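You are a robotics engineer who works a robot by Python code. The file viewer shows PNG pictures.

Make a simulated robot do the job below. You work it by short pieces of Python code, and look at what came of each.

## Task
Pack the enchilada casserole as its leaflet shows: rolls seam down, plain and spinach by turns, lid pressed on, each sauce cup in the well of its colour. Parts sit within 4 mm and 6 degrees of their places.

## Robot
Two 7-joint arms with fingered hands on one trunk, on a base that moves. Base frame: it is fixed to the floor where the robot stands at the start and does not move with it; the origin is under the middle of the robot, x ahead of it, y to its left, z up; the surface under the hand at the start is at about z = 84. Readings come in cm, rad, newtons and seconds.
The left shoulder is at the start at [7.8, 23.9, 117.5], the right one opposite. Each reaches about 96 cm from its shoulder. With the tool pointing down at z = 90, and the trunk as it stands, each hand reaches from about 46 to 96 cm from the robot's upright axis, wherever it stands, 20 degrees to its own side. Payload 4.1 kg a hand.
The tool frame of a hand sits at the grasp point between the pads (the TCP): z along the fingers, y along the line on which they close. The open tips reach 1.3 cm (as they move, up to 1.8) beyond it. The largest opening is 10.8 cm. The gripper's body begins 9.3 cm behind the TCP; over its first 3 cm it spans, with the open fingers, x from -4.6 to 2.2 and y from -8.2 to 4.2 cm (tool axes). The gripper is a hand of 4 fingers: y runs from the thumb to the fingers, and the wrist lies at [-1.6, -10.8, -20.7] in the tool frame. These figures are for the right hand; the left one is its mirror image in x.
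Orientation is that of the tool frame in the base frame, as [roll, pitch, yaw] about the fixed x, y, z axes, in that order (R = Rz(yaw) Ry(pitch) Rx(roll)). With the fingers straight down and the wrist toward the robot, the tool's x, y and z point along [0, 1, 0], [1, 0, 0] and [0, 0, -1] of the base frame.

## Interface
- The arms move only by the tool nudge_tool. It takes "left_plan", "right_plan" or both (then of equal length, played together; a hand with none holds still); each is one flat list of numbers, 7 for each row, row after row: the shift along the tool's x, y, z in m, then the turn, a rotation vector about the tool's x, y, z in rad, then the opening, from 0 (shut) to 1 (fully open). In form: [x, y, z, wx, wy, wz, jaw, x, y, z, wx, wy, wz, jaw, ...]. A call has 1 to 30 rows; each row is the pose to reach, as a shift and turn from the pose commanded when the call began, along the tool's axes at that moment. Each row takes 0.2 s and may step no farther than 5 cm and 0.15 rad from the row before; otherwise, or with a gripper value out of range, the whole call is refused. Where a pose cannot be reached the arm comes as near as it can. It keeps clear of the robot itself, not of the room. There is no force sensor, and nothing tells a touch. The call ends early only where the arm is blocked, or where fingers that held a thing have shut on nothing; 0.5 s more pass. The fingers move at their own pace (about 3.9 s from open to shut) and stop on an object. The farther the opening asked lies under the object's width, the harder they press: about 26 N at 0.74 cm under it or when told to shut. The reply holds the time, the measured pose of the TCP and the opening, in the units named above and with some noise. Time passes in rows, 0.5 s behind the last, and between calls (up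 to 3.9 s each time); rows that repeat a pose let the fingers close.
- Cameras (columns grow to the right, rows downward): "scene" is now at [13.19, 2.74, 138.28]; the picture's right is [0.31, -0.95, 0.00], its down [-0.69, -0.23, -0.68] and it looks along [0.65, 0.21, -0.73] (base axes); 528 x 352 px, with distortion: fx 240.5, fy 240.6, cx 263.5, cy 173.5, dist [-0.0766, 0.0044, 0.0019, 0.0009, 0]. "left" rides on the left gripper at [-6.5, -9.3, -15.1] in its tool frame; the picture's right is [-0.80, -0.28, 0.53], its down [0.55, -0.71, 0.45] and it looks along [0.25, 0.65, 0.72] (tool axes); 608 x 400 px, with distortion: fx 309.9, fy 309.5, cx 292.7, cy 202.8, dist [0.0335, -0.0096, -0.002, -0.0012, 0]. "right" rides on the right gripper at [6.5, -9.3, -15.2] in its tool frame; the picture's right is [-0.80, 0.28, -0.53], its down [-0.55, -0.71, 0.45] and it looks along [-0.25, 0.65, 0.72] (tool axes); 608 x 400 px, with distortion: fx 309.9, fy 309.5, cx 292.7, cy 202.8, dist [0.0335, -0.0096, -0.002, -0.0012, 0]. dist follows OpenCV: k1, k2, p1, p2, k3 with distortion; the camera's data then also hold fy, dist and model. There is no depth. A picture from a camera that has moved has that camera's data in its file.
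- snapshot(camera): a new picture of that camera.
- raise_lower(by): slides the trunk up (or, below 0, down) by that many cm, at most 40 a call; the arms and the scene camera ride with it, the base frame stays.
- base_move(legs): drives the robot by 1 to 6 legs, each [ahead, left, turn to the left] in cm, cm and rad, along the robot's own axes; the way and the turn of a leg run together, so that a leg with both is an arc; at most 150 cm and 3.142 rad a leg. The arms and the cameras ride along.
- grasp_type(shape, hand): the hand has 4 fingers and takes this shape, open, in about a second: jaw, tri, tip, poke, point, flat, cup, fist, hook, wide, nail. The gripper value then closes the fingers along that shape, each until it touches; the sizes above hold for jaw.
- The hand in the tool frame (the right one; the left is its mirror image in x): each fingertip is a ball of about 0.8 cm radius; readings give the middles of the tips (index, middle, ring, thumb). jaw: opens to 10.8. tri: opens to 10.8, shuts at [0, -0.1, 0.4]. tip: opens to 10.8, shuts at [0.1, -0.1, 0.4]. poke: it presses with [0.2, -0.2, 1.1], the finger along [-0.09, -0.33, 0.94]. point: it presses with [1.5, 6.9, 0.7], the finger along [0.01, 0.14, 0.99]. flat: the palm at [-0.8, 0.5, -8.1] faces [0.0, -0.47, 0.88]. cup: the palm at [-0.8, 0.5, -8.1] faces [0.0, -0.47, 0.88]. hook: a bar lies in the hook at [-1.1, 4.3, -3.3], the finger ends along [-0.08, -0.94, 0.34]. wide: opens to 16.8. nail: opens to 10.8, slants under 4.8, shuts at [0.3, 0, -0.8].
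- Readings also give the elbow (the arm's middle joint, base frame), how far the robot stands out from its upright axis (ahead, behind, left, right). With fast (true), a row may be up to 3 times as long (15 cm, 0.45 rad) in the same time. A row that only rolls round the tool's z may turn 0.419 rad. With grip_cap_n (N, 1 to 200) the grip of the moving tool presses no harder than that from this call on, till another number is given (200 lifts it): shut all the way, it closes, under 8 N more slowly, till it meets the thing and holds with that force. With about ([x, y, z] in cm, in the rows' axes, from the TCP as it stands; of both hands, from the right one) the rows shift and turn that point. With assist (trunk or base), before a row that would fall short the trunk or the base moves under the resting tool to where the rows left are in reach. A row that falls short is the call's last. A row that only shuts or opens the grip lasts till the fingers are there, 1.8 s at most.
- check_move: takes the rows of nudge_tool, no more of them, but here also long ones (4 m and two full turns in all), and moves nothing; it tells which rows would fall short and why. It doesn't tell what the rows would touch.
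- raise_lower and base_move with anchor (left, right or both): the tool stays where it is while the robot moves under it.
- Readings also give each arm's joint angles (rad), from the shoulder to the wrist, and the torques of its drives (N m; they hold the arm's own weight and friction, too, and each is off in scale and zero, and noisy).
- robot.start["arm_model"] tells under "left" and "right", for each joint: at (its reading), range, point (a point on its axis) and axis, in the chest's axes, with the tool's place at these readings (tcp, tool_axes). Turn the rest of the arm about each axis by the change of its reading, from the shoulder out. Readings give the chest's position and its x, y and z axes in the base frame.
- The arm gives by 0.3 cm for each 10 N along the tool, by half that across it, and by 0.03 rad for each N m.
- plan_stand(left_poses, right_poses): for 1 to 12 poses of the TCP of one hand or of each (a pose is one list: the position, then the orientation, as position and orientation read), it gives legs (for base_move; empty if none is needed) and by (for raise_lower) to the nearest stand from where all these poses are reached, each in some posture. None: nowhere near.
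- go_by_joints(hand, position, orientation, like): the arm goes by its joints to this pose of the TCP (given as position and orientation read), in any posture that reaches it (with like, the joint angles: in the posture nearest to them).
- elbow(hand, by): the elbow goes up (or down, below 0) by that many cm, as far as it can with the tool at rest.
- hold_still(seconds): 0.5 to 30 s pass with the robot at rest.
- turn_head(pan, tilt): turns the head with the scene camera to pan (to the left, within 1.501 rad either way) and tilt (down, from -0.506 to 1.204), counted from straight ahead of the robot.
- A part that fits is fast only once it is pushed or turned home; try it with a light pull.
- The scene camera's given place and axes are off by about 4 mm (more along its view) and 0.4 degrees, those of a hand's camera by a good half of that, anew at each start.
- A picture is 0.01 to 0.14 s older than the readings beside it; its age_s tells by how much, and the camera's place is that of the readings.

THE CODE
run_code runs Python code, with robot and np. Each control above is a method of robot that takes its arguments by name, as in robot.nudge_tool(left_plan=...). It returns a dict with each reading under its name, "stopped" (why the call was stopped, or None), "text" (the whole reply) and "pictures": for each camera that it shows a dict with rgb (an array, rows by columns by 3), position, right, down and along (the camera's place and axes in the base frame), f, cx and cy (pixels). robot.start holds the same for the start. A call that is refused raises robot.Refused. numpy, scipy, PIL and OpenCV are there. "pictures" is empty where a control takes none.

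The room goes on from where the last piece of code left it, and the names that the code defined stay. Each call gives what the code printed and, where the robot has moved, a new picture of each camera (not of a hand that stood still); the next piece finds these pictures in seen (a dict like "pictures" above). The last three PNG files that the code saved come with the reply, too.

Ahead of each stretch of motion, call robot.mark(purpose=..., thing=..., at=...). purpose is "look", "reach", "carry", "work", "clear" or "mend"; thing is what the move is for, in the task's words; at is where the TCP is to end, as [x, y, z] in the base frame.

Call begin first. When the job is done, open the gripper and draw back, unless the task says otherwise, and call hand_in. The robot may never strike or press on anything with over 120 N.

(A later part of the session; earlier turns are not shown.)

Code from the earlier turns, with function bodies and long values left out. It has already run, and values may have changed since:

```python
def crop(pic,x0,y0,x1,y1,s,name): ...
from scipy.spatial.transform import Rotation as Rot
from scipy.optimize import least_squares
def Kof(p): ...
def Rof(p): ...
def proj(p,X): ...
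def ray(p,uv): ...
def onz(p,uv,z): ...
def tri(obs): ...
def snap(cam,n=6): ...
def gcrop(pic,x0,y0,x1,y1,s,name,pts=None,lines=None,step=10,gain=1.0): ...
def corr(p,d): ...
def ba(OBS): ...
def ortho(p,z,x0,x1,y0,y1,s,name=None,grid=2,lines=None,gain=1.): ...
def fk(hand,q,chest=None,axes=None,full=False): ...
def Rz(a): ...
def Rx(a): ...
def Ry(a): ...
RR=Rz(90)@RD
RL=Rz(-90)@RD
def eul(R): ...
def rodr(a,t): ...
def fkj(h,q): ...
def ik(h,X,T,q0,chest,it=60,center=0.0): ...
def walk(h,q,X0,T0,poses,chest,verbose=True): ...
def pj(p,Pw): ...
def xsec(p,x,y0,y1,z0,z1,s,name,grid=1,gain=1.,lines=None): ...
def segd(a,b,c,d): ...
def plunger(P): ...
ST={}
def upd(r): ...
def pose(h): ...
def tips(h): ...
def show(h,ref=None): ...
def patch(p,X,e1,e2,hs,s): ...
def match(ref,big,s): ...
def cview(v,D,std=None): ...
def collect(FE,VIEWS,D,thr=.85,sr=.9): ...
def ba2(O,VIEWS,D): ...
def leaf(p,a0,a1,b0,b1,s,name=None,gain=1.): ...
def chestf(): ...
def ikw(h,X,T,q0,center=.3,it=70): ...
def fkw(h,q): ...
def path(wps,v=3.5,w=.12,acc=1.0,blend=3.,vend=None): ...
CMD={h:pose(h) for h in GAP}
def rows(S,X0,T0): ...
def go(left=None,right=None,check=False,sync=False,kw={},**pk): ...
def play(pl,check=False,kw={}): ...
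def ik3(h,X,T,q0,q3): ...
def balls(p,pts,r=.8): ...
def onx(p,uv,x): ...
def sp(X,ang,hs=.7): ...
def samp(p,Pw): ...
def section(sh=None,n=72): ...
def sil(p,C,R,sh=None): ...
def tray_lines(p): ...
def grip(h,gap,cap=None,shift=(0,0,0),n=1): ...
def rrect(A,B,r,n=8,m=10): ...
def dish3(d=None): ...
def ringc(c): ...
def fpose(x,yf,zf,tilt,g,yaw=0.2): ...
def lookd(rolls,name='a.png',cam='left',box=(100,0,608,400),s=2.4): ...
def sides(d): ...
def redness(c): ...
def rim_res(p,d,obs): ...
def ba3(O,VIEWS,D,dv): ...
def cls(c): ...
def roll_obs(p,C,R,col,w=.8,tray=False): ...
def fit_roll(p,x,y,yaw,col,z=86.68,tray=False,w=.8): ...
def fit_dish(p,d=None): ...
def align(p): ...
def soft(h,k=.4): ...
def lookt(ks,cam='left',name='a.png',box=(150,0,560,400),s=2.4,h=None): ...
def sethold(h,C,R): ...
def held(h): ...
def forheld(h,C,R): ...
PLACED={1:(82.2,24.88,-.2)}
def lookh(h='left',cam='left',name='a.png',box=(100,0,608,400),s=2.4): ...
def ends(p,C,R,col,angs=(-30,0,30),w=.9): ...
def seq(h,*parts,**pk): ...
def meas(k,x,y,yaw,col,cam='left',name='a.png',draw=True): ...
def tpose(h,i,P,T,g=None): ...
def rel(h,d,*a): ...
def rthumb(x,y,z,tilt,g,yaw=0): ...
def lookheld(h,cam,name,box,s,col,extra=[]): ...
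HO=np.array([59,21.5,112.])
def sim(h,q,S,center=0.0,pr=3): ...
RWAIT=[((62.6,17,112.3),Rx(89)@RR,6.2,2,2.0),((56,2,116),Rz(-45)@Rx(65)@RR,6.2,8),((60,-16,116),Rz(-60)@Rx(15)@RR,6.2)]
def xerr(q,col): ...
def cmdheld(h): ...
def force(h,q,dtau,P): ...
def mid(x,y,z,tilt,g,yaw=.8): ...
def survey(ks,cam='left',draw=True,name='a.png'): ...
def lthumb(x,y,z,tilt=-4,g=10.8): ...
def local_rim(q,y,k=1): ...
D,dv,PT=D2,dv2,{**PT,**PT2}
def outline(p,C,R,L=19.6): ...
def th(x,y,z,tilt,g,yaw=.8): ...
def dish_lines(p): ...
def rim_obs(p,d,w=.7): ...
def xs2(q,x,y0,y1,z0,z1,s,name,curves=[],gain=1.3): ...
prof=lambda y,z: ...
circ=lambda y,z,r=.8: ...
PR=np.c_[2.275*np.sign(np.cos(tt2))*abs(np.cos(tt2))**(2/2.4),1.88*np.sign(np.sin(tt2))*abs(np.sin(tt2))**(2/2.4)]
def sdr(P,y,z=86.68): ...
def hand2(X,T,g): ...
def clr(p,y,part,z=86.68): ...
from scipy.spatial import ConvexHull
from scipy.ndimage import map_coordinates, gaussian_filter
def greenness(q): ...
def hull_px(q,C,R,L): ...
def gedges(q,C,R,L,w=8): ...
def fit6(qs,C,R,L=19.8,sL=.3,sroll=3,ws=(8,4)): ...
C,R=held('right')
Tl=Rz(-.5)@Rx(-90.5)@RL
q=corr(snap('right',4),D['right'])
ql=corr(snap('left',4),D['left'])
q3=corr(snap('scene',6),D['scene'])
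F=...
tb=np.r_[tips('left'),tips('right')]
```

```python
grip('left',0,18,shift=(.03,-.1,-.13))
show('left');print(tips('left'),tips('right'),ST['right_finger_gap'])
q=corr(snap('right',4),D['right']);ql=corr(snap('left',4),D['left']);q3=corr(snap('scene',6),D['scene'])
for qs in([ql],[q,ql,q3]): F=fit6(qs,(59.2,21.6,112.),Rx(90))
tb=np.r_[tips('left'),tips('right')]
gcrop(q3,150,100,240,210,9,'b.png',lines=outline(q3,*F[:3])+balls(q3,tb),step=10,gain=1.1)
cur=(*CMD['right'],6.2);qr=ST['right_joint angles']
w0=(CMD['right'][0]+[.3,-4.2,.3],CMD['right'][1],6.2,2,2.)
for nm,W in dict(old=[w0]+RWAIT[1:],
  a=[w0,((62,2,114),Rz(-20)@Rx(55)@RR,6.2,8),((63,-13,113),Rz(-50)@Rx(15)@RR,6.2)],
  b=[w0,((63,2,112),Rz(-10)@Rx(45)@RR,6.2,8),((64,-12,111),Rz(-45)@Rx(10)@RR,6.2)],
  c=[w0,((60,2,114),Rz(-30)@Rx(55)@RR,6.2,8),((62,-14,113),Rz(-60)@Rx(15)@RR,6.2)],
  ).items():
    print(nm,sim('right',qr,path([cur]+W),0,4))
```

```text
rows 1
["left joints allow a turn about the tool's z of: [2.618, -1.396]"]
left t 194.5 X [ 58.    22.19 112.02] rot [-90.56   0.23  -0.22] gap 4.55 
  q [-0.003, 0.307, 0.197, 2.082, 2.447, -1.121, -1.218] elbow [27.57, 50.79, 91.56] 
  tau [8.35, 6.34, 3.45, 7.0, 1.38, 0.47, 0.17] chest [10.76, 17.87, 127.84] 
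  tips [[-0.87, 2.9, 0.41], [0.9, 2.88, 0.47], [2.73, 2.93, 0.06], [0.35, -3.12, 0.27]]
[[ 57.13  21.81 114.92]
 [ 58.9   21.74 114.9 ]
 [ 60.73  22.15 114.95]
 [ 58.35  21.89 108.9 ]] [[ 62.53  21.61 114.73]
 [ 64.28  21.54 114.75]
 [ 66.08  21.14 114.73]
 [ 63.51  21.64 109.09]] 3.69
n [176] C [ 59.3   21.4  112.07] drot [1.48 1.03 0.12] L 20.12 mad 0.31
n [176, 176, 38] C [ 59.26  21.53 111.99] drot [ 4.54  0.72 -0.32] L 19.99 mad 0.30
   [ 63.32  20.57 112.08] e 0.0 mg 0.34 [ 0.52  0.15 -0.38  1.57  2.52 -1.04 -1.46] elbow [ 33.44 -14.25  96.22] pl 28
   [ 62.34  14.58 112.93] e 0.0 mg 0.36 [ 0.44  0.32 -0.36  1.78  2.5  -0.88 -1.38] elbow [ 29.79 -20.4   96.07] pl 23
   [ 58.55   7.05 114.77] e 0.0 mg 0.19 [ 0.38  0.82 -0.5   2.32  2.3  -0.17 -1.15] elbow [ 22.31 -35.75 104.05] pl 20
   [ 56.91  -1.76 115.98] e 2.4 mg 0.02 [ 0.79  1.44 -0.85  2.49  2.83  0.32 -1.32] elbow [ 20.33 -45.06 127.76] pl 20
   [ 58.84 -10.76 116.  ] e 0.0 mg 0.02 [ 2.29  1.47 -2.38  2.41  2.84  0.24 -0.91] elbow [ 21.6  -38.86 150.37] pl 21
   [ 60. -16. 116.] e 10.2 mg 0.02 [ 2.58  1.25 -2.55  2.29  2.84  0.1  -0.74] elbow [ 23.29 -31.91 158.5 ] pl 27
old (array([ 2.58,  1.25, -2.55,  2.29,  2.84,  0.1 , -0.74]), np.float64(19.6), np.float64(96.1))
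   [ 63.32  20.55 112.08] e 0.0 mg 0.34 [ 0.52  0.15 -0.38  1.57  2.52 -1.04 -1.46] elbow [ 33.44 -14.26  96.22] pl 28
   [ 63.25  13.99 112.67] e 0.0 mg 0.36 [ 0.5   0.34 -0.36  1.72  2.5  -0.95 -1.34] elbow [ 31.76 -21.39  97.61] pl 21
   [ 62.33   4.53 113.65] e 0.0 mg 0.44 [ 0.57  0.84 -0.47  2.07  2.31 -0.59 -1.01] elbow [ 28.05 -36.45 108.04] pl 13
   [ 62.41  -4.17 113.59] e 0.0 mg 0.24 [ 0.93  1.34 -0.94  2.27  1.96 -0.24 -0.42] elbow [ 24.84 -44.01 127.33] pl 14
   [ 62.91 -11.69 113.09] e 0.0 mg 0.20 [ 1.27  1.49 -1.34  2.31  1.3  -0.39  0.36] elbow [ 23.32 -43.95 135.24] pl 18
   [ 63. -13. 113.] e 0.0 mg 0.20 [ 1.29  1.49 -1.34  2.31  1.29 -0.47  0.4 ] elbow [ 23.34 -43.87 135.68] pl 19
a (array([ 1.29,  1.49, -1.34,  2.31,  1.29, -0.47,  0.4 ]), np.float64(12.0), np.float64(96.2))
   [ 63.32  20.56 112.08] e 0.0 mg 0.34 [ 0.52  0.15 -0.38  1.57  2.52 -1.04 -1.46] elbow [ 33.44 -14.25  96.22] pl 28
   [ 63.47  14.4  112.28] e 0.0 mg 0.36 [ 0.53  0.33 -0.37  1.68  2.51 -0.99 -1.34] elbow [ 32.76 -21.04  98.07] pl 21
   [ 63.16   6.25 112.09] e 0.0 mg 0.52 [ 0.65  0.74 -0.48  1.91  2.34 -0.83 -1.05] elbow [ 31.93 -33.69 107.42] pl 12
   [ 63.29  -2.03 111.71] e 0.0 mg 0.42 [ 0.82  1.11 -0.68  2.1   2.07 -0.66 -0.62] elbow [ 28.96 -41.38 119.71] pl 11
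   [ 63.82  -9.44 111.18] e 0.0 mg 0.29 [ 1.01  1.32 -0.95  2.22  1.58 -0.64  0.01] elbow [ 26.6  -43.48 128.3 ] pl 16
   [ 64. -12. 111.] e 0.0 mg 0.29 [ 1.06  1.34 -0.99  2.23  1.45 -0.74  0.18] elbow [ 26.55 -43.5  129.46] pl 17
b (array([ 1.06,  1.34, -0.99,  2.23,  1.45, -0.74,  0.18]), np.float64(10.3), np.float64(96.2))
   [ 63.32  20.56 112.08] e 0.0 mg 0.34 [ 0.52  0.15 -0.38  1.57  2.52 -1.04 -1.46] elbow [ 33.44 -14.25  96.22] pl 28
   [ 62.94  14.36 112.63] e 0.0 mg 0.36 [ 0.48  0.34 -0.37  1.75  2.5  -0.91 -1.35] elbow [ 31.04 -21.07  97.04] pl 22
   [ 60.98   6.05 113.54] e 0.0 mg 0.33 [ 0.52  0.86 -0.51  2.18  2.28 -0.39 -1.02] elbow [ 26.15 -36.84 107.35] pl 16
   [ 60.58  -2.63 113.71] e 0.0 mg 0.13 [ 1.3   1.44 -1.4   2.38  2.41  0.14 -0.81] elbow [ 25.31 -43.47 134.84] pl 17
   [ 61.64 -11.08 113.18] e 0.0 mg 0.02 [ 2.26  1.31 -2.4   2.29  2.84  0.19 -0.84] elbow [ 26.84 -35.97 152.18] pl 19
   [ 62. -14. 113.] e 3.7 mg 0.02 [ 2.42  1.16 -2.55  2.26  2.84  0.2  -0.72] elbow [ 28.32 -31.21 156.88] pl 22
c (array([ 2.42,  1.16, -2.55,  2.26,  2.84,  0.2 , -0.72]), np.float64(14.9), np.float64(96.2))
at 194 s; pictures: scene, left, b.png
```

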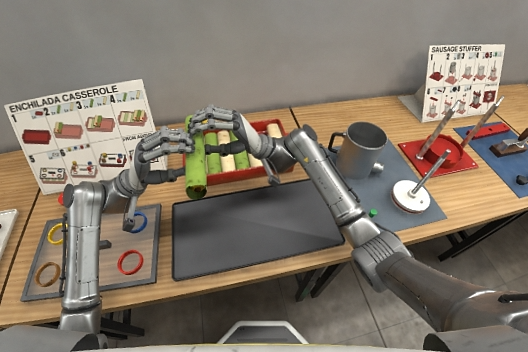

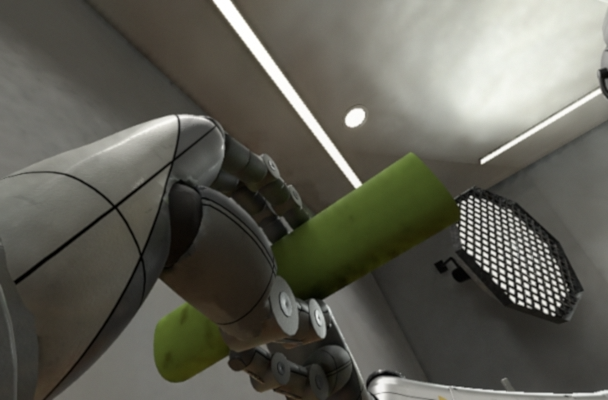

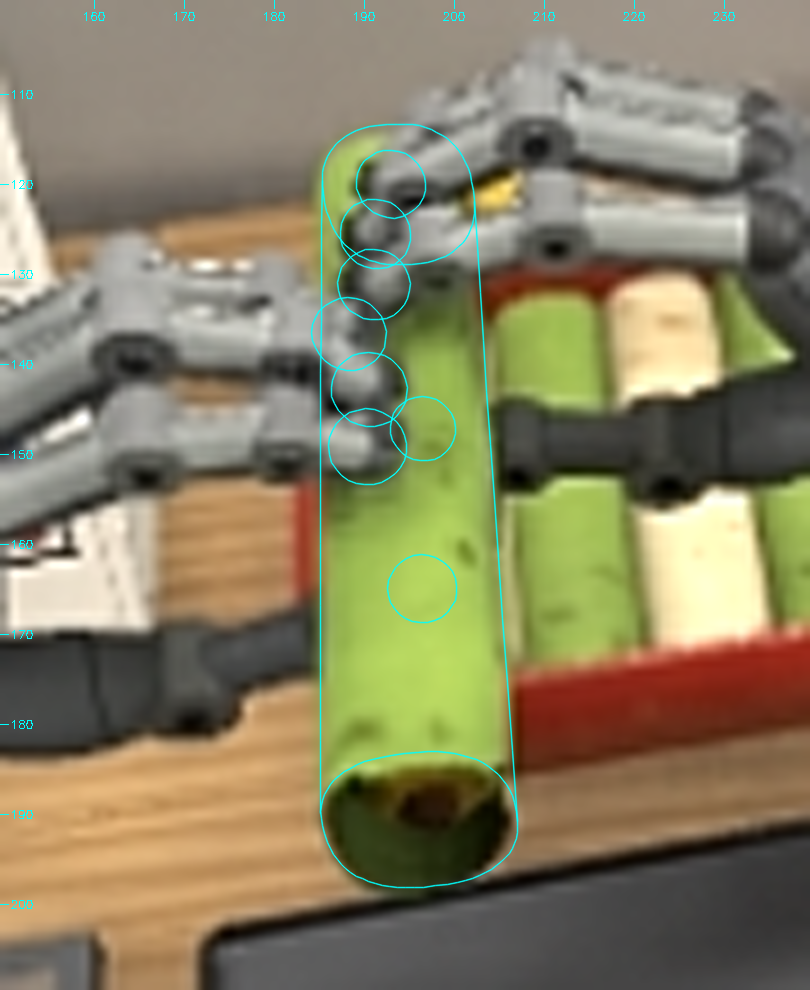

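```python
r=robot.snapshot(camera='left');print([k for k in r.keys()][:40])
if 'left_finger_gap' in r: upd(r);show('left')
def camat(h,X,T):
    p=corr(snap(h,1),D[h]);X0,T0=pose(h);q=dict(p);M=T@T0.T
    q['position']=np.array(X,float)+M@(p['position']-X0)
    for k in('right','down','along'): q[k]=M@p[k]
    return q
cor=np.array([[70.9,-6.5,89.8],[93.3,-6.5,89.8],[93.3,28.1,89.8],[70.9,28.1,89.8]])
for nm,W in dict(
  a=[w0,((61.5,3,113),Rz(-15)@Rx(42)@RR,6.2,8),((61,-13,113),Rz(-60)@Rx(12)@RR,6.2)],
  b=[w0,((60.5,4,112),Rz(-15)@Rx(38)@RR,6.2,8),((60,-11,112),Rz(-65)@Rx(12)@RR,6.2)],
  c=[w0,((60,5,112),Rz(-15)@Rx(38)@RR,6.2,8),((60,-8,112),Rz(-70)@Rx(12)@RR,6.2)],
  d=[w0,((60,5,111),Rz(-20)@Rx(40)@RR,6.2,8),((60,-8,109),Rz(-70)@Rx(15)@RR,6.2)],
  ).items():
    S=path([cur]+W);print(nm,len(S),sim('right',qr,S,0,5));print(np.round(proj(camat('right',*W[-1][:2]),cor)).tolist())
```

```text
['stopped', 'text', 'taken', 'pictures']
   [ 63.32  20.55 112.08] e 0.0 mg 0.34 [ 0.52  0.15 -0.38  1.57  2.52 -1.04 -1.46] elbow [ 33.44 -14.26  96.22] pl 28
   [ 62.96  12.91 112.53] e 0.0 mg 0.41 [ 0.54  0.45 -0.41  1.79  2.45 -0.88 -1.26] elbow [ 32.11 -24.89  99.71] pl 19
   [ 61.68   3.61 112.93] e 0.0 mg 0.38 [ 0.77  1.01 -0.66  2.14  2.16 -0.57 -0.76] elbow [ 29.98 -39.8  116.24] pl 12
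   [ 61.21  -6.43 113.  ] e 0.0 mg 0.14 [ 1.03  1.41 -1.09  2.37  1.23 -0.38  0.37] elbow [ 24.   -44.26 130.1 ] pl 18
   [ 61. -13. 113.] e 0.0 mg 0.10 [ 1.05  1.47 -1.05  2.41  1.05 -0.72  0.71] elbow [ 22.41 -44.55 131.84] pl 20
a 21 (array([ 1.05,  1.47, -1.05,  2.41,  1.05, -0.72,  0.71]), np.float64(12.0), np.float64(96.2))
[[199.0, 280.0], [292.0, 227.0], [191.0, 96.0], [67.0, 89.0]]
   [ 63.32  20.56 112.08] e 0.0 mg 0.34 [ 0.52  0.15 -0.38  1.57  2.52 -1.04 -1.46] elbow [ 33.44 -14.25  96.22] pl 28
   [ 62.73  13.47 112.24] e 0.0 mg 0.41 [ 0.54  0.44 -0.42  1.8   2.45 -0.88 -1.26] elbow [ 32.12 -24.65  99.56] pl 19
   [ 60.93   5.55 112.05] e 0.0 mg 0.36 [ 0.79  0.99 -0.71  2.15  2.13 -0.55 -0.75] elbow [ 30.92 -39.24 116.02] pl 13
   [ 60.25  -3.46 112.  ] e 0.0 mg 0.11 [ 0.95  1.34 -1.05  2.41  1.07 -0.41  0.47] elbow [ 25.21 -43.89 127.18] pl 18
   [ 60.01 -10.68 112.  ] e 0.0 mg 0.04 [ 0.94  1.39 -0.98  2.48  0.87 -0.86  0.89] elbow [ 23.63 -44.37 128.52] pl 21
   [ 60. -11. 112.] e 0.0 mg 0.03 [ 0.95  1.39 -0.98  2.48  0.87 -0.88  0.9 ] elbow [ 23.66 -44.36 128.64] pl 21
b 22 (array([ 0.95,  1.39, -0.98,  2.48,  0.87, -0.88,  0.9 ]), np.float64(12.6), np.float64(96.2))
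[[210.0, 281.0], [294.0, 220.0], [180.0, 89.0], [53.0, 89.0]]
   [ 63.32  20.53 112.08] e 0.0 mg 0.34 [ 0.52  0.15 -0.38  1.57  2.52 -1.04 -1.46] elbow [ 33.43 -14.27  96.23] pl 28
   [ 62.51  13.46 112.24] e 0.0 mg 0.43 [ 0.54  0.46 -0.43  1.82  2.43 -0.86 -1.24] elbow [ 32.05 -25.27  99.91] pl 19
   [ 60.4    5.91 112.04] e 0.0 mg 0.31 [ 0.84  1.04 -0.79  2.2   2.06 -0.47 -0.66] elbow [ 31.07 -39.9  118.11] pl 13
   [ 60.    -1.71 112.  ] e 0.0 mg 0.07 [ 0.88  1.26 -0.98  2.44  0.88 -0.54  0.65] elbow [ 26.25 -43.27 123.96] pl 18
   [ 60.    -7.73 112.  ] e 1.5 mg 0.02 [ 0.93  1.26 -0.95  2.49  0.76 -1.06  1.04] elbow [ 27.12 -43.12 125.33] pl 20
   [ 60.  -8. 112.] e 1.6 mg 0.02 [ 0.94  1.26 -0.95  2.49  0.76 -1.09  1.05] elbow [ 27.27 -43.08 125.42] pl 20
c 22 (array([ 0.94,  1.26, -0.95,  2.49,  0.76, -1.09,  1.05]), np.float64(13.0), np.float64(96.2))
[[219.0, 294.0], [294.0, 221.0], [168.0, 89.0], [35.0, 101.0]]
   [ 63.32  20.57 112.08] e 0.0 mg 0.34 [ 0.52  0.15 -0.38  1.57  2.52 -1.04 -1.46] elbow [ 33.44 -14.25  96.22] pl 28
   [ 62.6   13.74 111.97] e 0.0 mg 0.42 [ 0.52  0.44 -0.42  1.81  2.44 -0.85 -1.27] elbow [ 31.51 -24.5   99.09] pl 20
   [ 60.52   6.44 111.15] e 0.0 mg 0.29 [ 0.81  1.04 -0.83  2.23  2.05 -0.35 -0.69] elbow [ 30.33 -40.08 117.5 ] pl 14
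   [ 60.    -1.45 110.01] e 0.0 mg 0.11 [ 2.02  1.19 -2.21  2.41  2.63  0.41 -0.74] elbow [ 33.08 -35.07 148.47] pl 22
   [ 60.    -7.72 109.04] e 8.7 mg 0.02 [ 2.41  0.78 -2.55  2.45  2.84  0.71 -0.43] elbow [ 36.63 -19.64 159.36] pl 29
   [ 60.  -8. 109.] e 9.8 mg 0.02 [ 2.42  0.76 -2.55  2.45  2.84  0.71 -0.41] elbow [ 36.73 -18.72 159.69] pl 29
d 22 (array([ 2.42,  0.76, -2.55,  2.45,  2.84,  0.71, -0.41]), np.float64(13.6), np.float64(96.2))
[[225.0, 293.0], [297.0, 220.0], [166.0, 88.0], [30.0, 93.0]]
at 194 s; pictures: none, as the robot has not moved
```

```python
upd(robot.hold_still(seconds=.5));show('left')
assert 3.6<ST['left_finger_gap']<4.3
sethold('left',(59.25,21.57,112.02),Rz(-.2)@Ry(.8)@Rx(-90))
WRo=[w0,((61,3,113),Rz(-15)@Rx(42)@RR,6.2,8),((61,-15,115),Rz(-61)@Rx(12)@RR,6.2)]
SR=[cur]*3+path([cur]+WRo);print(sim('right',qr,SR,0,0),np.round(proj(camat('right',*WRo[-1][:2]),cor)).tolist())
R0=Rz(.2)
WL=[forheld('left',(69,15,103),Rx(-25))+(8,),forheld('left',(81,2.5,95.5),R0)+(3,),forheld('left',(82.1,1.45,92.2),R0)]
SL=path([(*CMD['left'],0)]+WL);print(len(SR),len(SL),sim('left',ST['left_joint angles'],SL,0,4))
SL=[(*CMD['left'],0)]*9+SL
for i in range(0,len(SL),2): print(i,SL[i][0],SR[min(i,len(SR)-1)][0])
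```

```text
left t 195.0 X [ 58.    22.2  112.03] rot [-90.45   0.36  -0.45] gap 4.12 
  q [-0.003, 0.307, 0.197, 2.082, 2.447, -1.121, -1.22] elbow [27.57, 50.79, 91.56] 
  tau [8.06, 5.68, 3.45, 6.72, 1.42, 0.34, 0.15] chest [10.76, 17.88, 127.84] 
  tips [[-0.8, 2.76, 0.52], [0.93, 2.82, 0.37], [2.8, 2.73, -0.03], [0.24, -2.99, 0.37]]
(array([ 1.09,  1.53, -1.05,  2.39,  1.16, -0.7 ,  0.65]), np.float64(12.2), np.float64(96.2)) [[182.0, 274.0], [277.0, 223.0], [177.0, 94.0], [51.0, 89.0]]
   [ 58.18  22.06 111.75] e 0.0 mg 0.43 [ 0.    0.32  0.19  2.09  2.43 -1.11 -1.21] elbow [27.88 51.45 91.76] pl 81
   [ 61.48  19.72 108.93] e 0.0 mg 0.38 [ 0.12  0.55  0.04  2.13  2.15 -0.98 -1.01] elbow [34.03 57.58 95.99] pl 81
   [ 65.56  16.82 105.43] e 0.0 mg 0.37 [ 0.38  0.77 -0.26  2.14  1.74 -0.94 -0.64] elbow [ 43.46  60.65 103.43] pl 78
   [ 72.85   9.84 100.4 ] e 0.0 mg 0.66 [ 0.77  0.67 -0.63  1.86  1.41 -1.12 -0.4 ] elbow [ 54.16  51.79 108.94] pl 67
   [80.15  2.12 94.86] e 0.0 mg 0.81 [ 1.05  0.41 -0.82  1.32  1.33 -1.18 -0.5 ] elbow [ 58.81  38.58 112.92] pl 59
   [80.85  1.45 92.83] e 0.0 mg 0.77 [ 1.05  0.37 -0.83  1.24  1.33 -1.16 -0.55] elbow [ 58.59  37.2  112.54] pl 59
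24 19 (array([ 1.05,  0.37, -0.83,  1.24,  1.33, -1.16, -0.55]), np.float64(58.5), np.float64(91.8))
0 [ 57.98  22.2  111.92] [ 63.27  21.22 112.04]
2 [ 57.98  22.2  111.92] [ 63.27  21.22 112.04]
4 [ 57.98  22.2  111.92] [ 63.43  18.95 112.2 ]
6 [ 57.98  22.2  111.92] [ 63.35  15.83 112.39]
8 [ 57.98  22.2  111.92] [ 62.81  12.85 112.53]
10 [ 58.67  21.71 111.33] [ 62.14   9.22 112.71]
12 [ 60.46  20.44 109.8 ] [ 61.49   5.49 112.9 ]
14 [ 62.5   19.   108.06] [ 61.08   1.15 113.23]
16 [ 64.54  17.55 106.31] [ 61.    -3.29 113.7 ]
18 [ 66.82  15.8  104.44] [ 61.    -7.66 114.18]
20 [ 70.66  12.13 101.79] [ 61.   -11.97 114.66]
22 [75.03  7.52 99.05] [ 61.   -14.6  114.96]
24 [78.88  3.43 96.54] [ 61. -15. 115.]
26 [80.65  1.64 93.4 ] [ 61. -15. 115.]
at 195 s; pictures: scene, left
```

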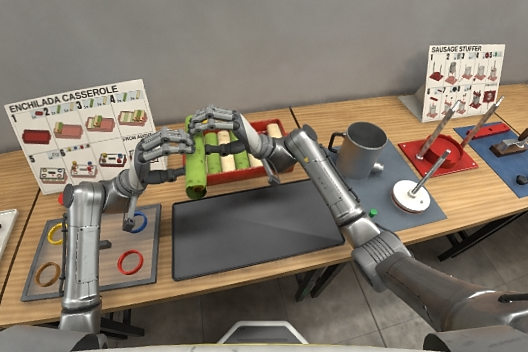

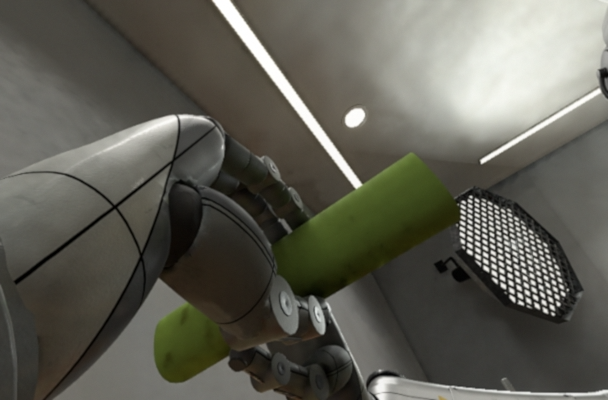

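```python
robot.mark(purpose='clear',thing='spinach roll, right hand lets go',at=[63.3,21.2,112])
grip('right',6.2)
print(ST['left_finger_gap'],ST['right_finger_gap']);assert ST['left_finger_gap']>3.6 and ST['right_finger_gap']>5.2
robot.mark(purpose='carry',thing='spinach roll to the sixth place in the dish',at=[80.9,1.45,89.4])
play({'left':SL[2:],'right':SR[3:]},kw=dict(grip_cap_n=18))
show('left');show('right')
q=lookh();dx=xerr(q,2);C,R=held('left');print(dx,C)
q2=align(corr(snap('right',4),D['right']));gcrop(q2,100,100,300,300,5,'b.png',lines=dish_lines(q2)[:2]+outline(q2,C,R,19.85),step=20,gain=1.2)
q3=align(corr(snap('scene',4),D['scene']));gcrop(q3,170,80,310,190,7,'c.png',lines=dish_lines(q3)[:2]+outline(q3,C,R,19.85),step=20,gain=1.2)
```

```text
rows 1
["right joints allow a turn about the tool's z of: [4.538, -2.269]"]
3.93 6.21
rows 26
["left joints allow a turn about the tool's z of: [0.524, -2.793]", "right joints allow a turn about the tool's z of: [2.094, -3.665]"]
left t 203.1 X [80.84  1.43 92.94] rot [-0.55  0.29 -0.63] gap 3.91 
  q [1.031, 0.368, -0.801, 1.253, 1.312, -1.175, -0.557] elbow [58.5, 37.48, 111.93] 
  tau [26.14, 5.07, 9.28, 4.98, -0.24, 0.87, 0.1] chest [10.93, 17.55, 127.95] 
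  tips [[-0.78, 2.78, 0.38], [1.01, 2.65, 0.37], [2.8, 2.73, -0.03], [0.24, -2.99, 0.37]]
right t 203.1 X [ 60.96 -14.96 115.01] rot [ 10.94  -6.23 -60.73] gap 6.21 
  q [0.871, 1.435, -0.763, 2.398, 1.171, -0.848, 0.604] elbow [21.45, -44.77, 128.88] 
  tau [11.57, 12.68, 9.5, 1.2, -1.02, 0.68, -0.36] chest [10.93, 17.55, 127.95] 
  tips [[0.89, 3.82, 0.38], [-0.87, 3.91, 0.35], [-2.79, 3.88, 0.01], [-0.44, -3.85, 0.26]]
dish (array([82.07, 11.  ,  0.57]), array([ 0, 16,  0,  9]))
ends [array([   nan,    nan, -10.09]), array([nan, nan, 9.9])]
-0.15056031126748337 [82.09  1.43 92.31]
at 203 s; pictures: scene, right, left, a.png, b.png, c.png
```

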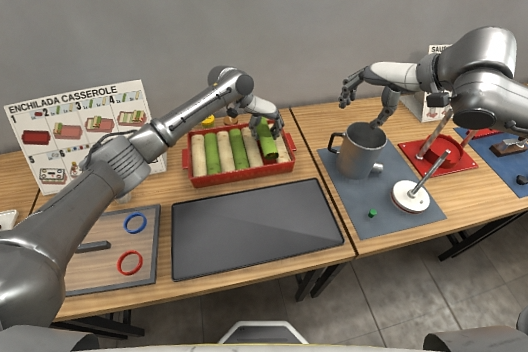

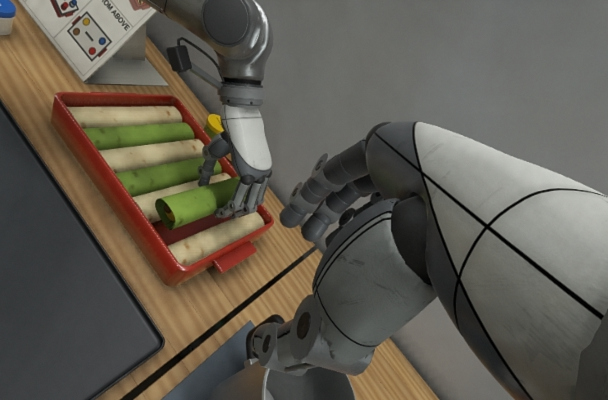

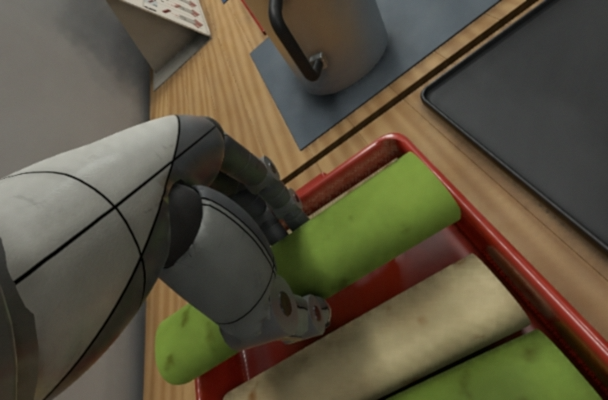

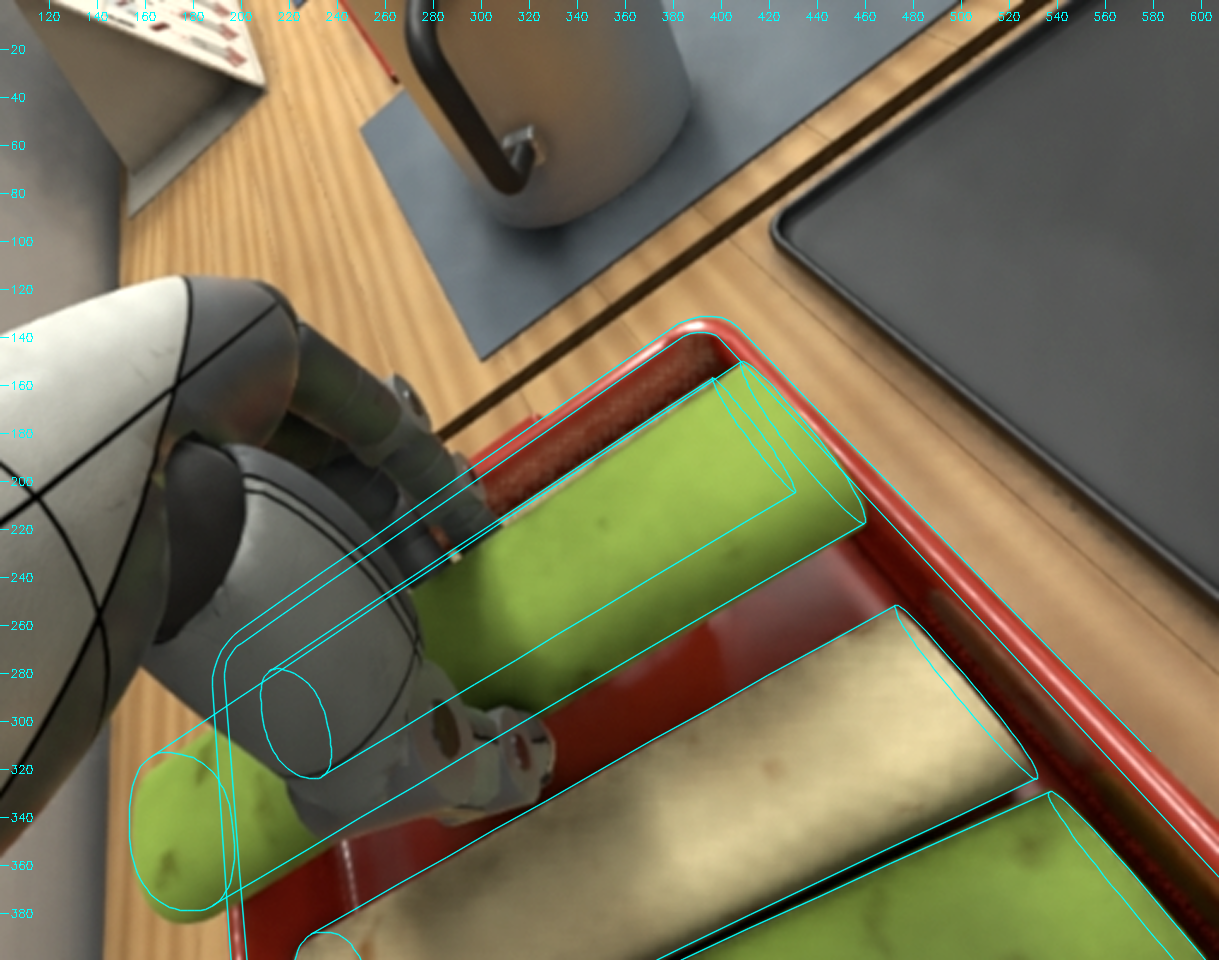

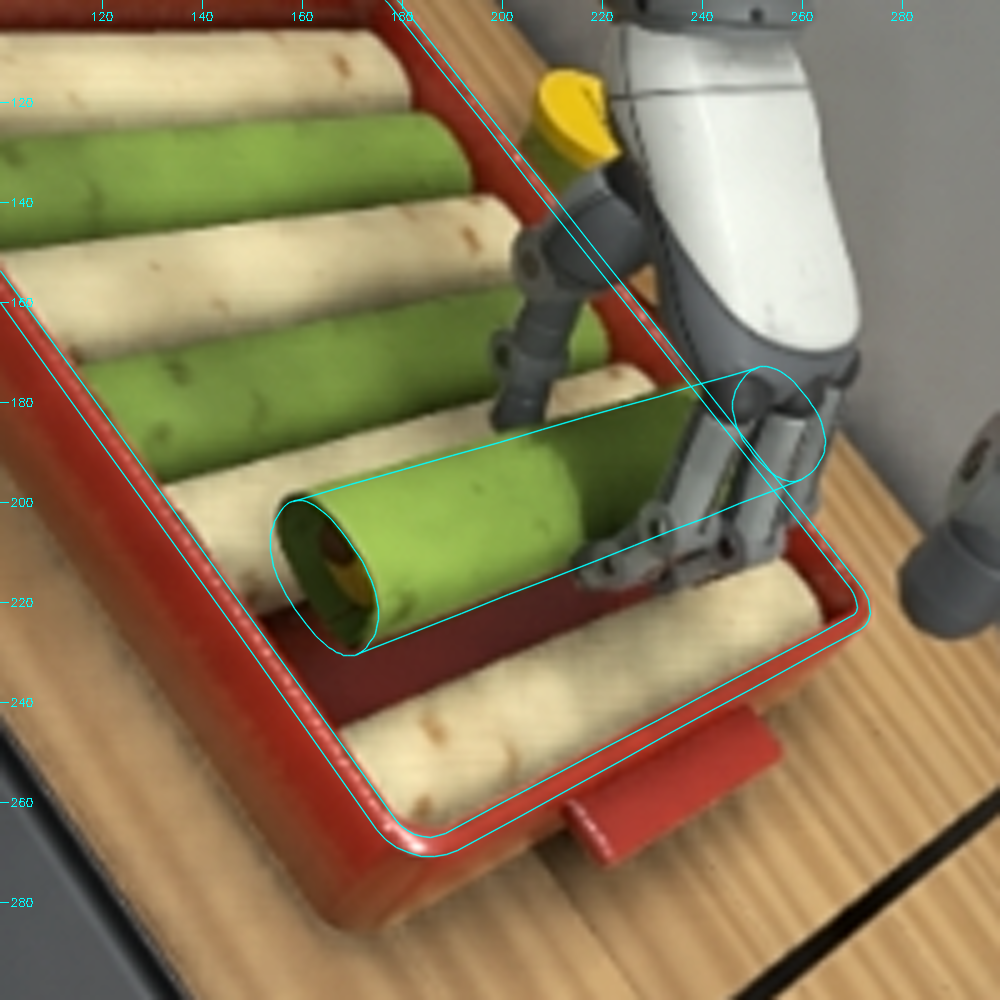

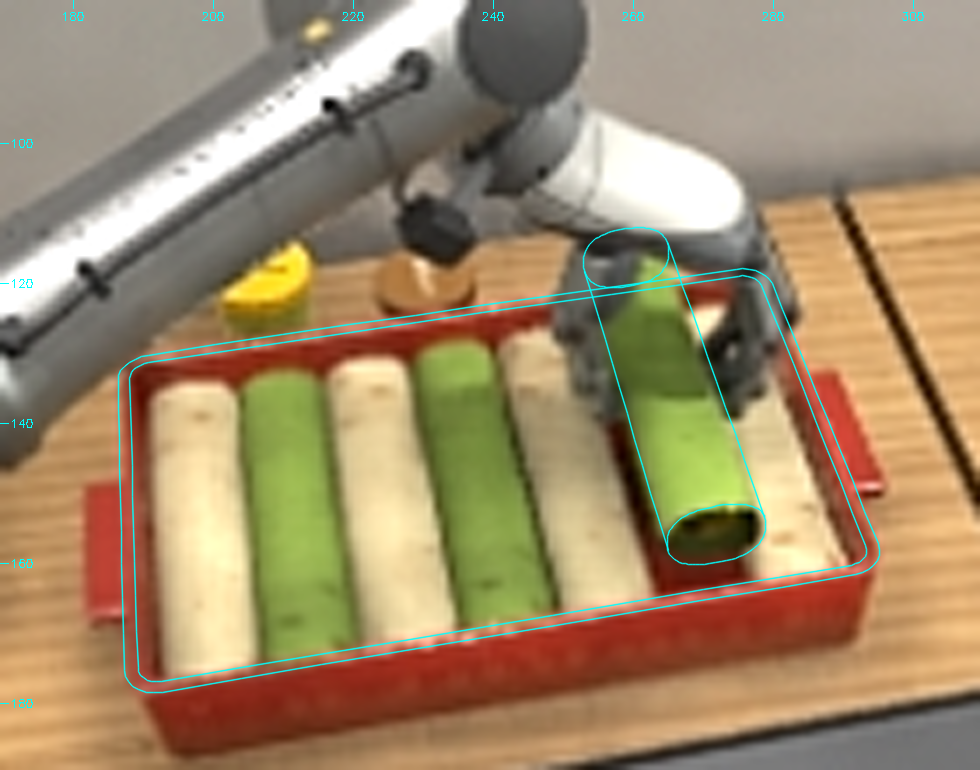

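```python
q=corr(snap('left',8),D['left']);qa=align(q);print(qa['position']-q['position'])
q2=align(corr(snap('right',8),D['right']));q3=align(corr(snap('scene',8),D['scene']))
for qq in(q,qa,q2,q3):
    for k in(5,7):
        a=PLACED[k];print(k,fit_roll(qq,*a,1,w=.6),ends(qq,(a[0],a[1],86.68),Rz(a[2]),1))
for qs in([q],[qa],[q2],[q,q2,q3],[qa,q2,q3]): F=fit6(qs,C,R,19.85,sL=.15)
gcrop(qa,130,100,520,400,3,'a.png',lines=dish_lines(qa)[:2]+outline(qa,*F[:3]),pts=F[3][0],step=20,gain=1.3)
gcrop(q2,130,150,290,280,7,'b.png',lines=dish_lines(q2)[:2]+outline(q2,*F[:3]),pts=F[3][1],step=20,gain=1.3)
gcrop(q3,230,100,300,180,12,'c.png',lines=dish_lines(q3)[:2]+outline(q3,*F[:3]),step=20,gain=1.2)
```

```text
[-0.   -0.02  0.02]
5 ['L edge: y 6.40 yaw 0.7 n9 x[-7,-2] mad 0.00', 'R edge: y 6.23 yaw 1.0 n34 x[-8.5,8.5] mad 0.01'] [array([-9.78, -9.79, -9.8 ]), array([nan, nan, nan])]
7 ['R edge: y -3.28 yaw -0.1 n16 x[-8.5,1] mad 0.01'] [array([nan, nan, nan]), array([nan, nan, nan])]
5 ['L edge: y 6.30 yaw 0.5 n9 x[-7,-2] mad 0.00', 'R edge: y 6.12 yaw 0.8 n35 x[-8.5,8.5] mad 0.01'] [array([-9.82, -9.82, -9.82]), array([nan, nan, nan])]
7 ['R edge: y -3.40 yaw -0.2 n16 x[-8.5,1] mad 0.01'] [array([nan, nan, nan]), array([nan, nan, nan])]
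5 ['L edge: y 6.21 yaw 0.9 n22 x[-8.5,8.5] mad 0.03'] [array([-9.96, -9.93, -9.89]), array([  nan,  9.83, 10.04])]
7 ['L edge: y -3.30 yaw -0.5 n25 x[-8.5,4] mad 0.02'] [array([  nan, -9.92, -9.8 ]), array([9.95, 9.87,  nan])]
5 ['L edge: y 6.21 yaw 1.3 n8 x[-5.5,6] mad 0.05', 'R edge: y 6.12 yaw 0.4 n5 x[-6.5,0] mad 0.02'] [array([nan, nan, nan]), array([9.51,  nan,  nan])]
7 ['R edge: y -3.31 yaw 0.2 n23 x[-8,4.5] mad 0.04'] [array([nan, nan, nan]), array([nan, nan, nan])]
n [199] C [82.14  1.51 92.14] drot [1.7  0.25 0.84] L 19.93 mad 0.43
n [199] C [82.1   1.42 92.17] drot [1.73 0.16 0.72] L 19.93 mad 0.39
n [57] C [82.28  1.45 92.66] drot [0.11 0.42 0.01] L 19.85 mad 0.17
n [199, 54, 31] C [82.15  1.59 92.31] drot [2.2  1.29 0.33] L 19.88 mad 0.43
n [199, 55, 30] C [82.11  1.53 92.38] drot [2.35 1.37 0.11] L 19.86 mad 0.44
at 203 s; pictures: a.png, b.png, c.png
```

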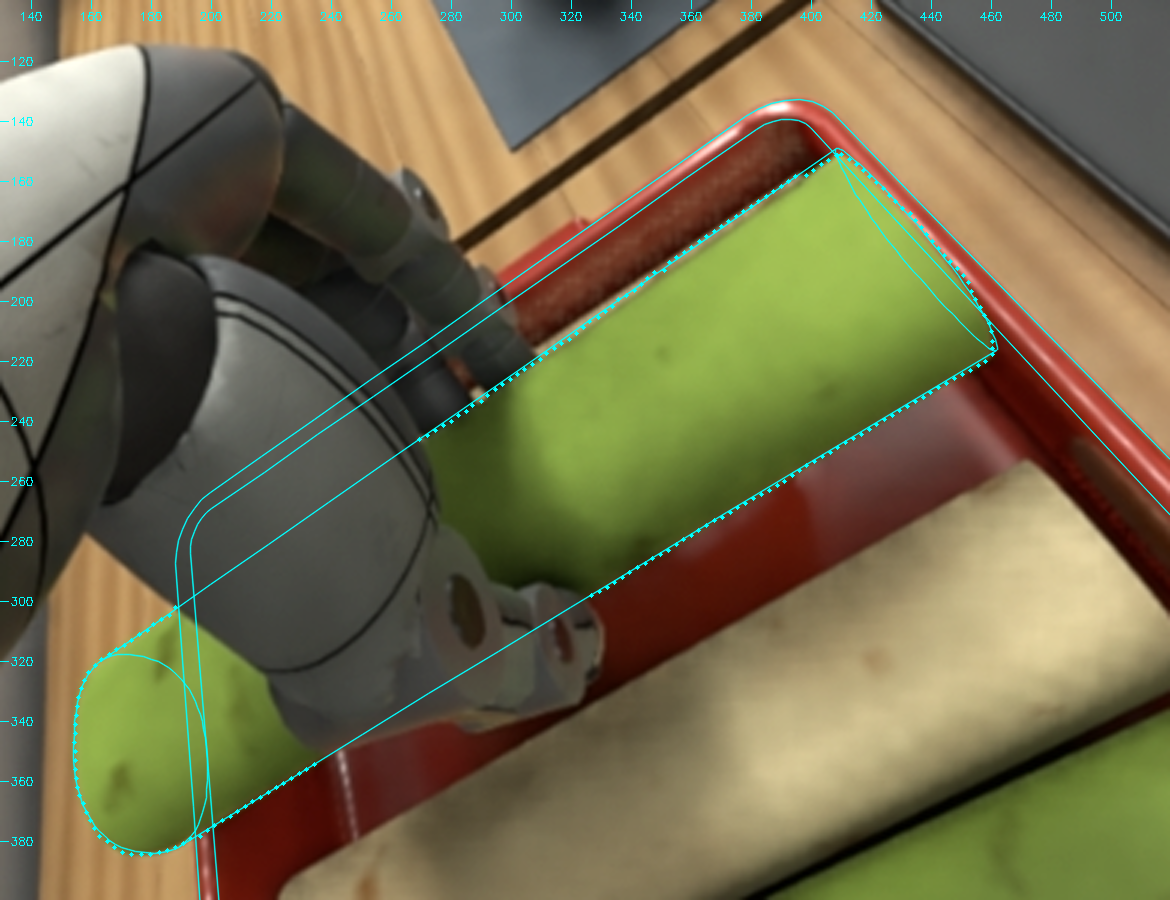

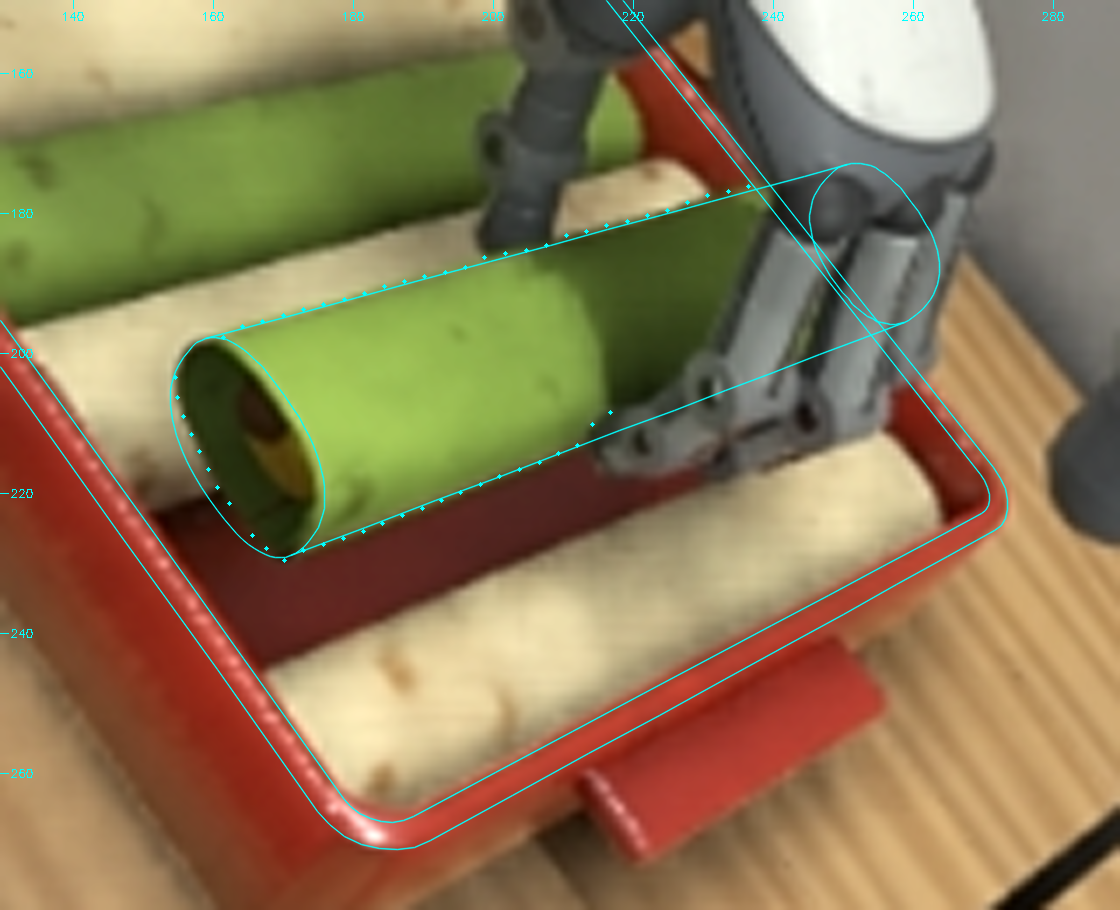

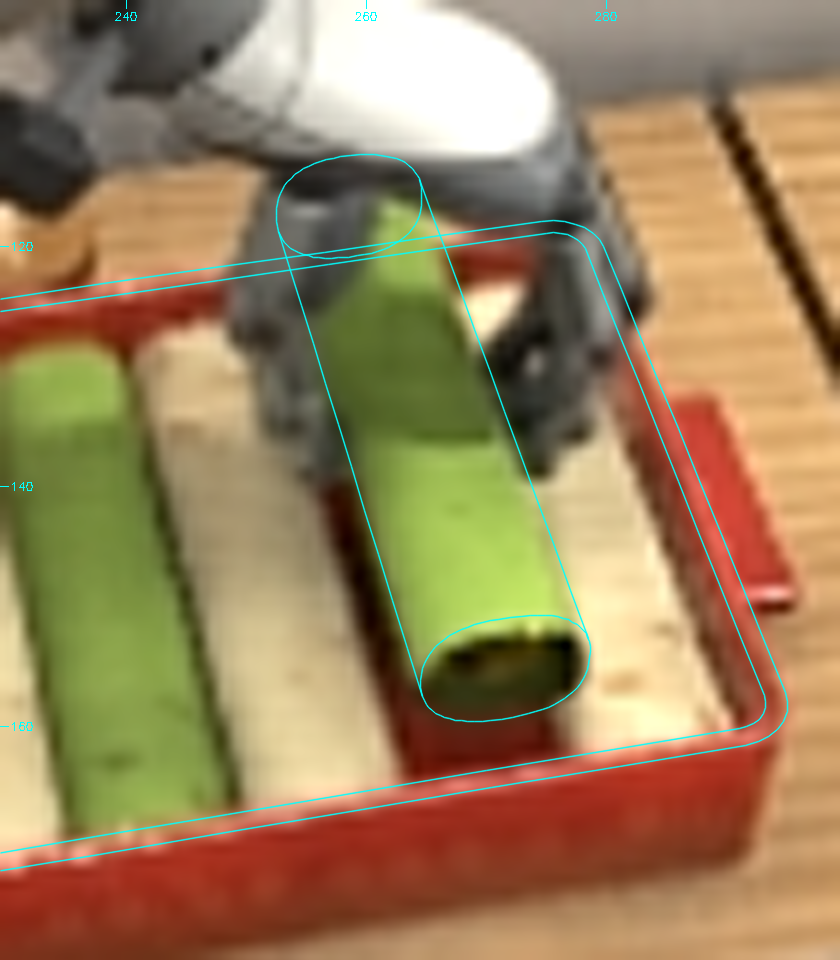

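```python
sethold('left',(82.12,1.54,92.28),Rz(.55)@Ry(.7)@Rx(.7))
for z in(89.2,89.0,88.9,88.8,88.7):
    X,T,_=forheld('left',(82.11,1.44,z),Rz(.25));print(z,[(g,round(clr((X,T,g),-3.3,0),2),round(clr((X,T,g),6.18,1),2)) for g in(4.0,4.7,5.0)])
print(cmdheld('left'))
go(left=[forheld('left',(82.11,1.45,90.6),Rz(.25))+(.5,.9),forheld('left',(82.11,1.45,88.95),Rz(.25))+(0,.55)])
show('left');print(tips('left'))
C,R=held('left');print(C)
q=corr(snap('left',6),D['left']);qa=align(q);q2=align(corr(snap('right',6),D['right']));q3=align(corr(snap('scene',8),D['scene']))
for qq in(q,qa,q2):
    for k in(5,7):
        a=PLACED[k];print(k,fit_roll(qq,*a,1,w=.6),ends(qq,(a[0],a[1],86.68),Rz(a[2]),1))
for qs in([q],[qa],[qa,q2,q3]): F=fit6(qs,C,R,19.85,sL=.15)
print(ends(qa,C,R,2),local_rim(qa,1.5))
gcrop(qa,130,60,560,400,2.8,'a.png',lines=dish_lines(qa)[:2]+outline(qa,*F[:3]),step=20,gain=1.3)
gcrop(q2,130,150,290,280,7,'b.png',lines=dish_lines(q2)[:2]+outline(q2,*F[:3]),step=20,gain=1.3)
gcrop(q3,230,100,300,180,12,'c.png',lines=dish_lines(q3)[:2]+outline(q3,*F[:3]),step=20,gain=1.2)
```

```text
89.2 [(4.0, np.float64(0.49), np.float64(0.53)), (4.7, np.float64(0.36), np.float64(0.38)), (5.0, np.float64(0.32), np.float64(0.33))]
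89.0 [(4.0, np.float64(0.31), np.float64(0.36)), (4.7, np.float64(0.18), np.float64(0.2)), (5.0, np.float64(0.13), np.float64(0.14))]
88.9 [(4.0, np.float64(0.22), np.float64(0.27)), (4.7, np.float64(0.08), np.float64(0.11)), (5.0, np.float64(0.04), np.float64(0.05))]
88.8 [(4.0, np.float64(0.13), np.float64(0.18)), (4.7, np.float64(-0.01), np.float64(0.02)), (5.0, np.float64(-0.06), np.float64(-0.05))]
88.7 [(4.0, np.float64(0.04), np.float64(0.1)), (4.7, np.float64(-0.1), np.float64(-0.08)), (5.0, np.float64(-0.15), np.float64(-0.14))]
[82.13  1.56 92.17]
rows 7
["left joints allow a turn about the tool's z of: [0.524, -2.618]"]
left t 205.0 X [80.76  1.38 89.73] rot [-1.01 -0.45 -0.63] gap 3.91 
  q [0.997, 0.344, -0.813, 1.211, 1.293, -1.124, -0.607] elbow [57.79, 37.3, 110.29] 
  tau [25.64, 5.28, 8.81, 5.49, -0.3, 0.86, 0.16] chest [10.92, 17.53, 127.95] 
  tips [[-0.78, 2.78, 0.38], [1.01, 2.65, 0.37], [2.73, 2.73, 0.09], [0.24, -2.99, 0.37]]
[[79.95 -1.4  89.39]
 [81.74 -1.29 89.41]
 [83.46 -1.38 89.71]
 [81.04  4.36 89.31]]
[82.05  1.48 89.09]
5 ['L edge: y 6.32 yaw 0.4 n5 x[-7.5,-2] mad 0.00', 'R edge: y 6.19 yaw 0.9 n22 x[-8.5,8.5] mad 0.00'] [array([-9.75, -9.76, -9.76]), array([nan, nan, nan])]
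7 ['R edge: y -3.28 yaw -0.4 n13 x[-8.5,-2.5] mad 0.01'] [array([-9.84, -9.86, -9.84]), array([ nan,  nan, 9.87])]
5 ['L edge: y 6.32 yaw 0.3 n5 x[-7.5,-2] mad 0.00', 'R edge: y 6.15 yaw 0.8 n22 x[-8.5,8.5] mad 0.00'] [array([-9.82, -9.82, -9.82]), array([nan, nan, nan])]
7 ['R edge: y -3.39 yaw -0.5 n13 x[-8.5,-2.5] mad 0.00'] [array([-9.93, -9.93,   nan]), array([nan, nan, nan])]
5 ['L edge: y 6.20 yaw 0.9 n21 x[-8.5,8.5] mad 0.03'] [array([-9.92, -9.93, -9.89]), array([nan, nan, nan])]
7 ['L edge: y -3.25 yaw -0.1 n14 x[-8.5,-2] mad 0.01'] [array([  nan, -9.94,   nan]), array([9.93, 9.86, 9.87])]
n [200] C [82.15  1.4  88.88] drot [ 0.89 -1.29  0.28] L 19.91 mad 0.21
n [200] C [82.1   1.41 89.  ] drot [ 0.86 -1.27  0.18] L 19.91 mad 0.20
n [199, 46, 22] C [82.09  1.48 89.11] drot [ 3.25 -0.8  -0.09] L 19.84 mad 0.35
[array([-9.87, -9.89, -9.9 ]), array([10.22, 10.09, 10.1 ])] 0.0
at 205 s; pictures: scene, left, a.png, b.png, c.png
```

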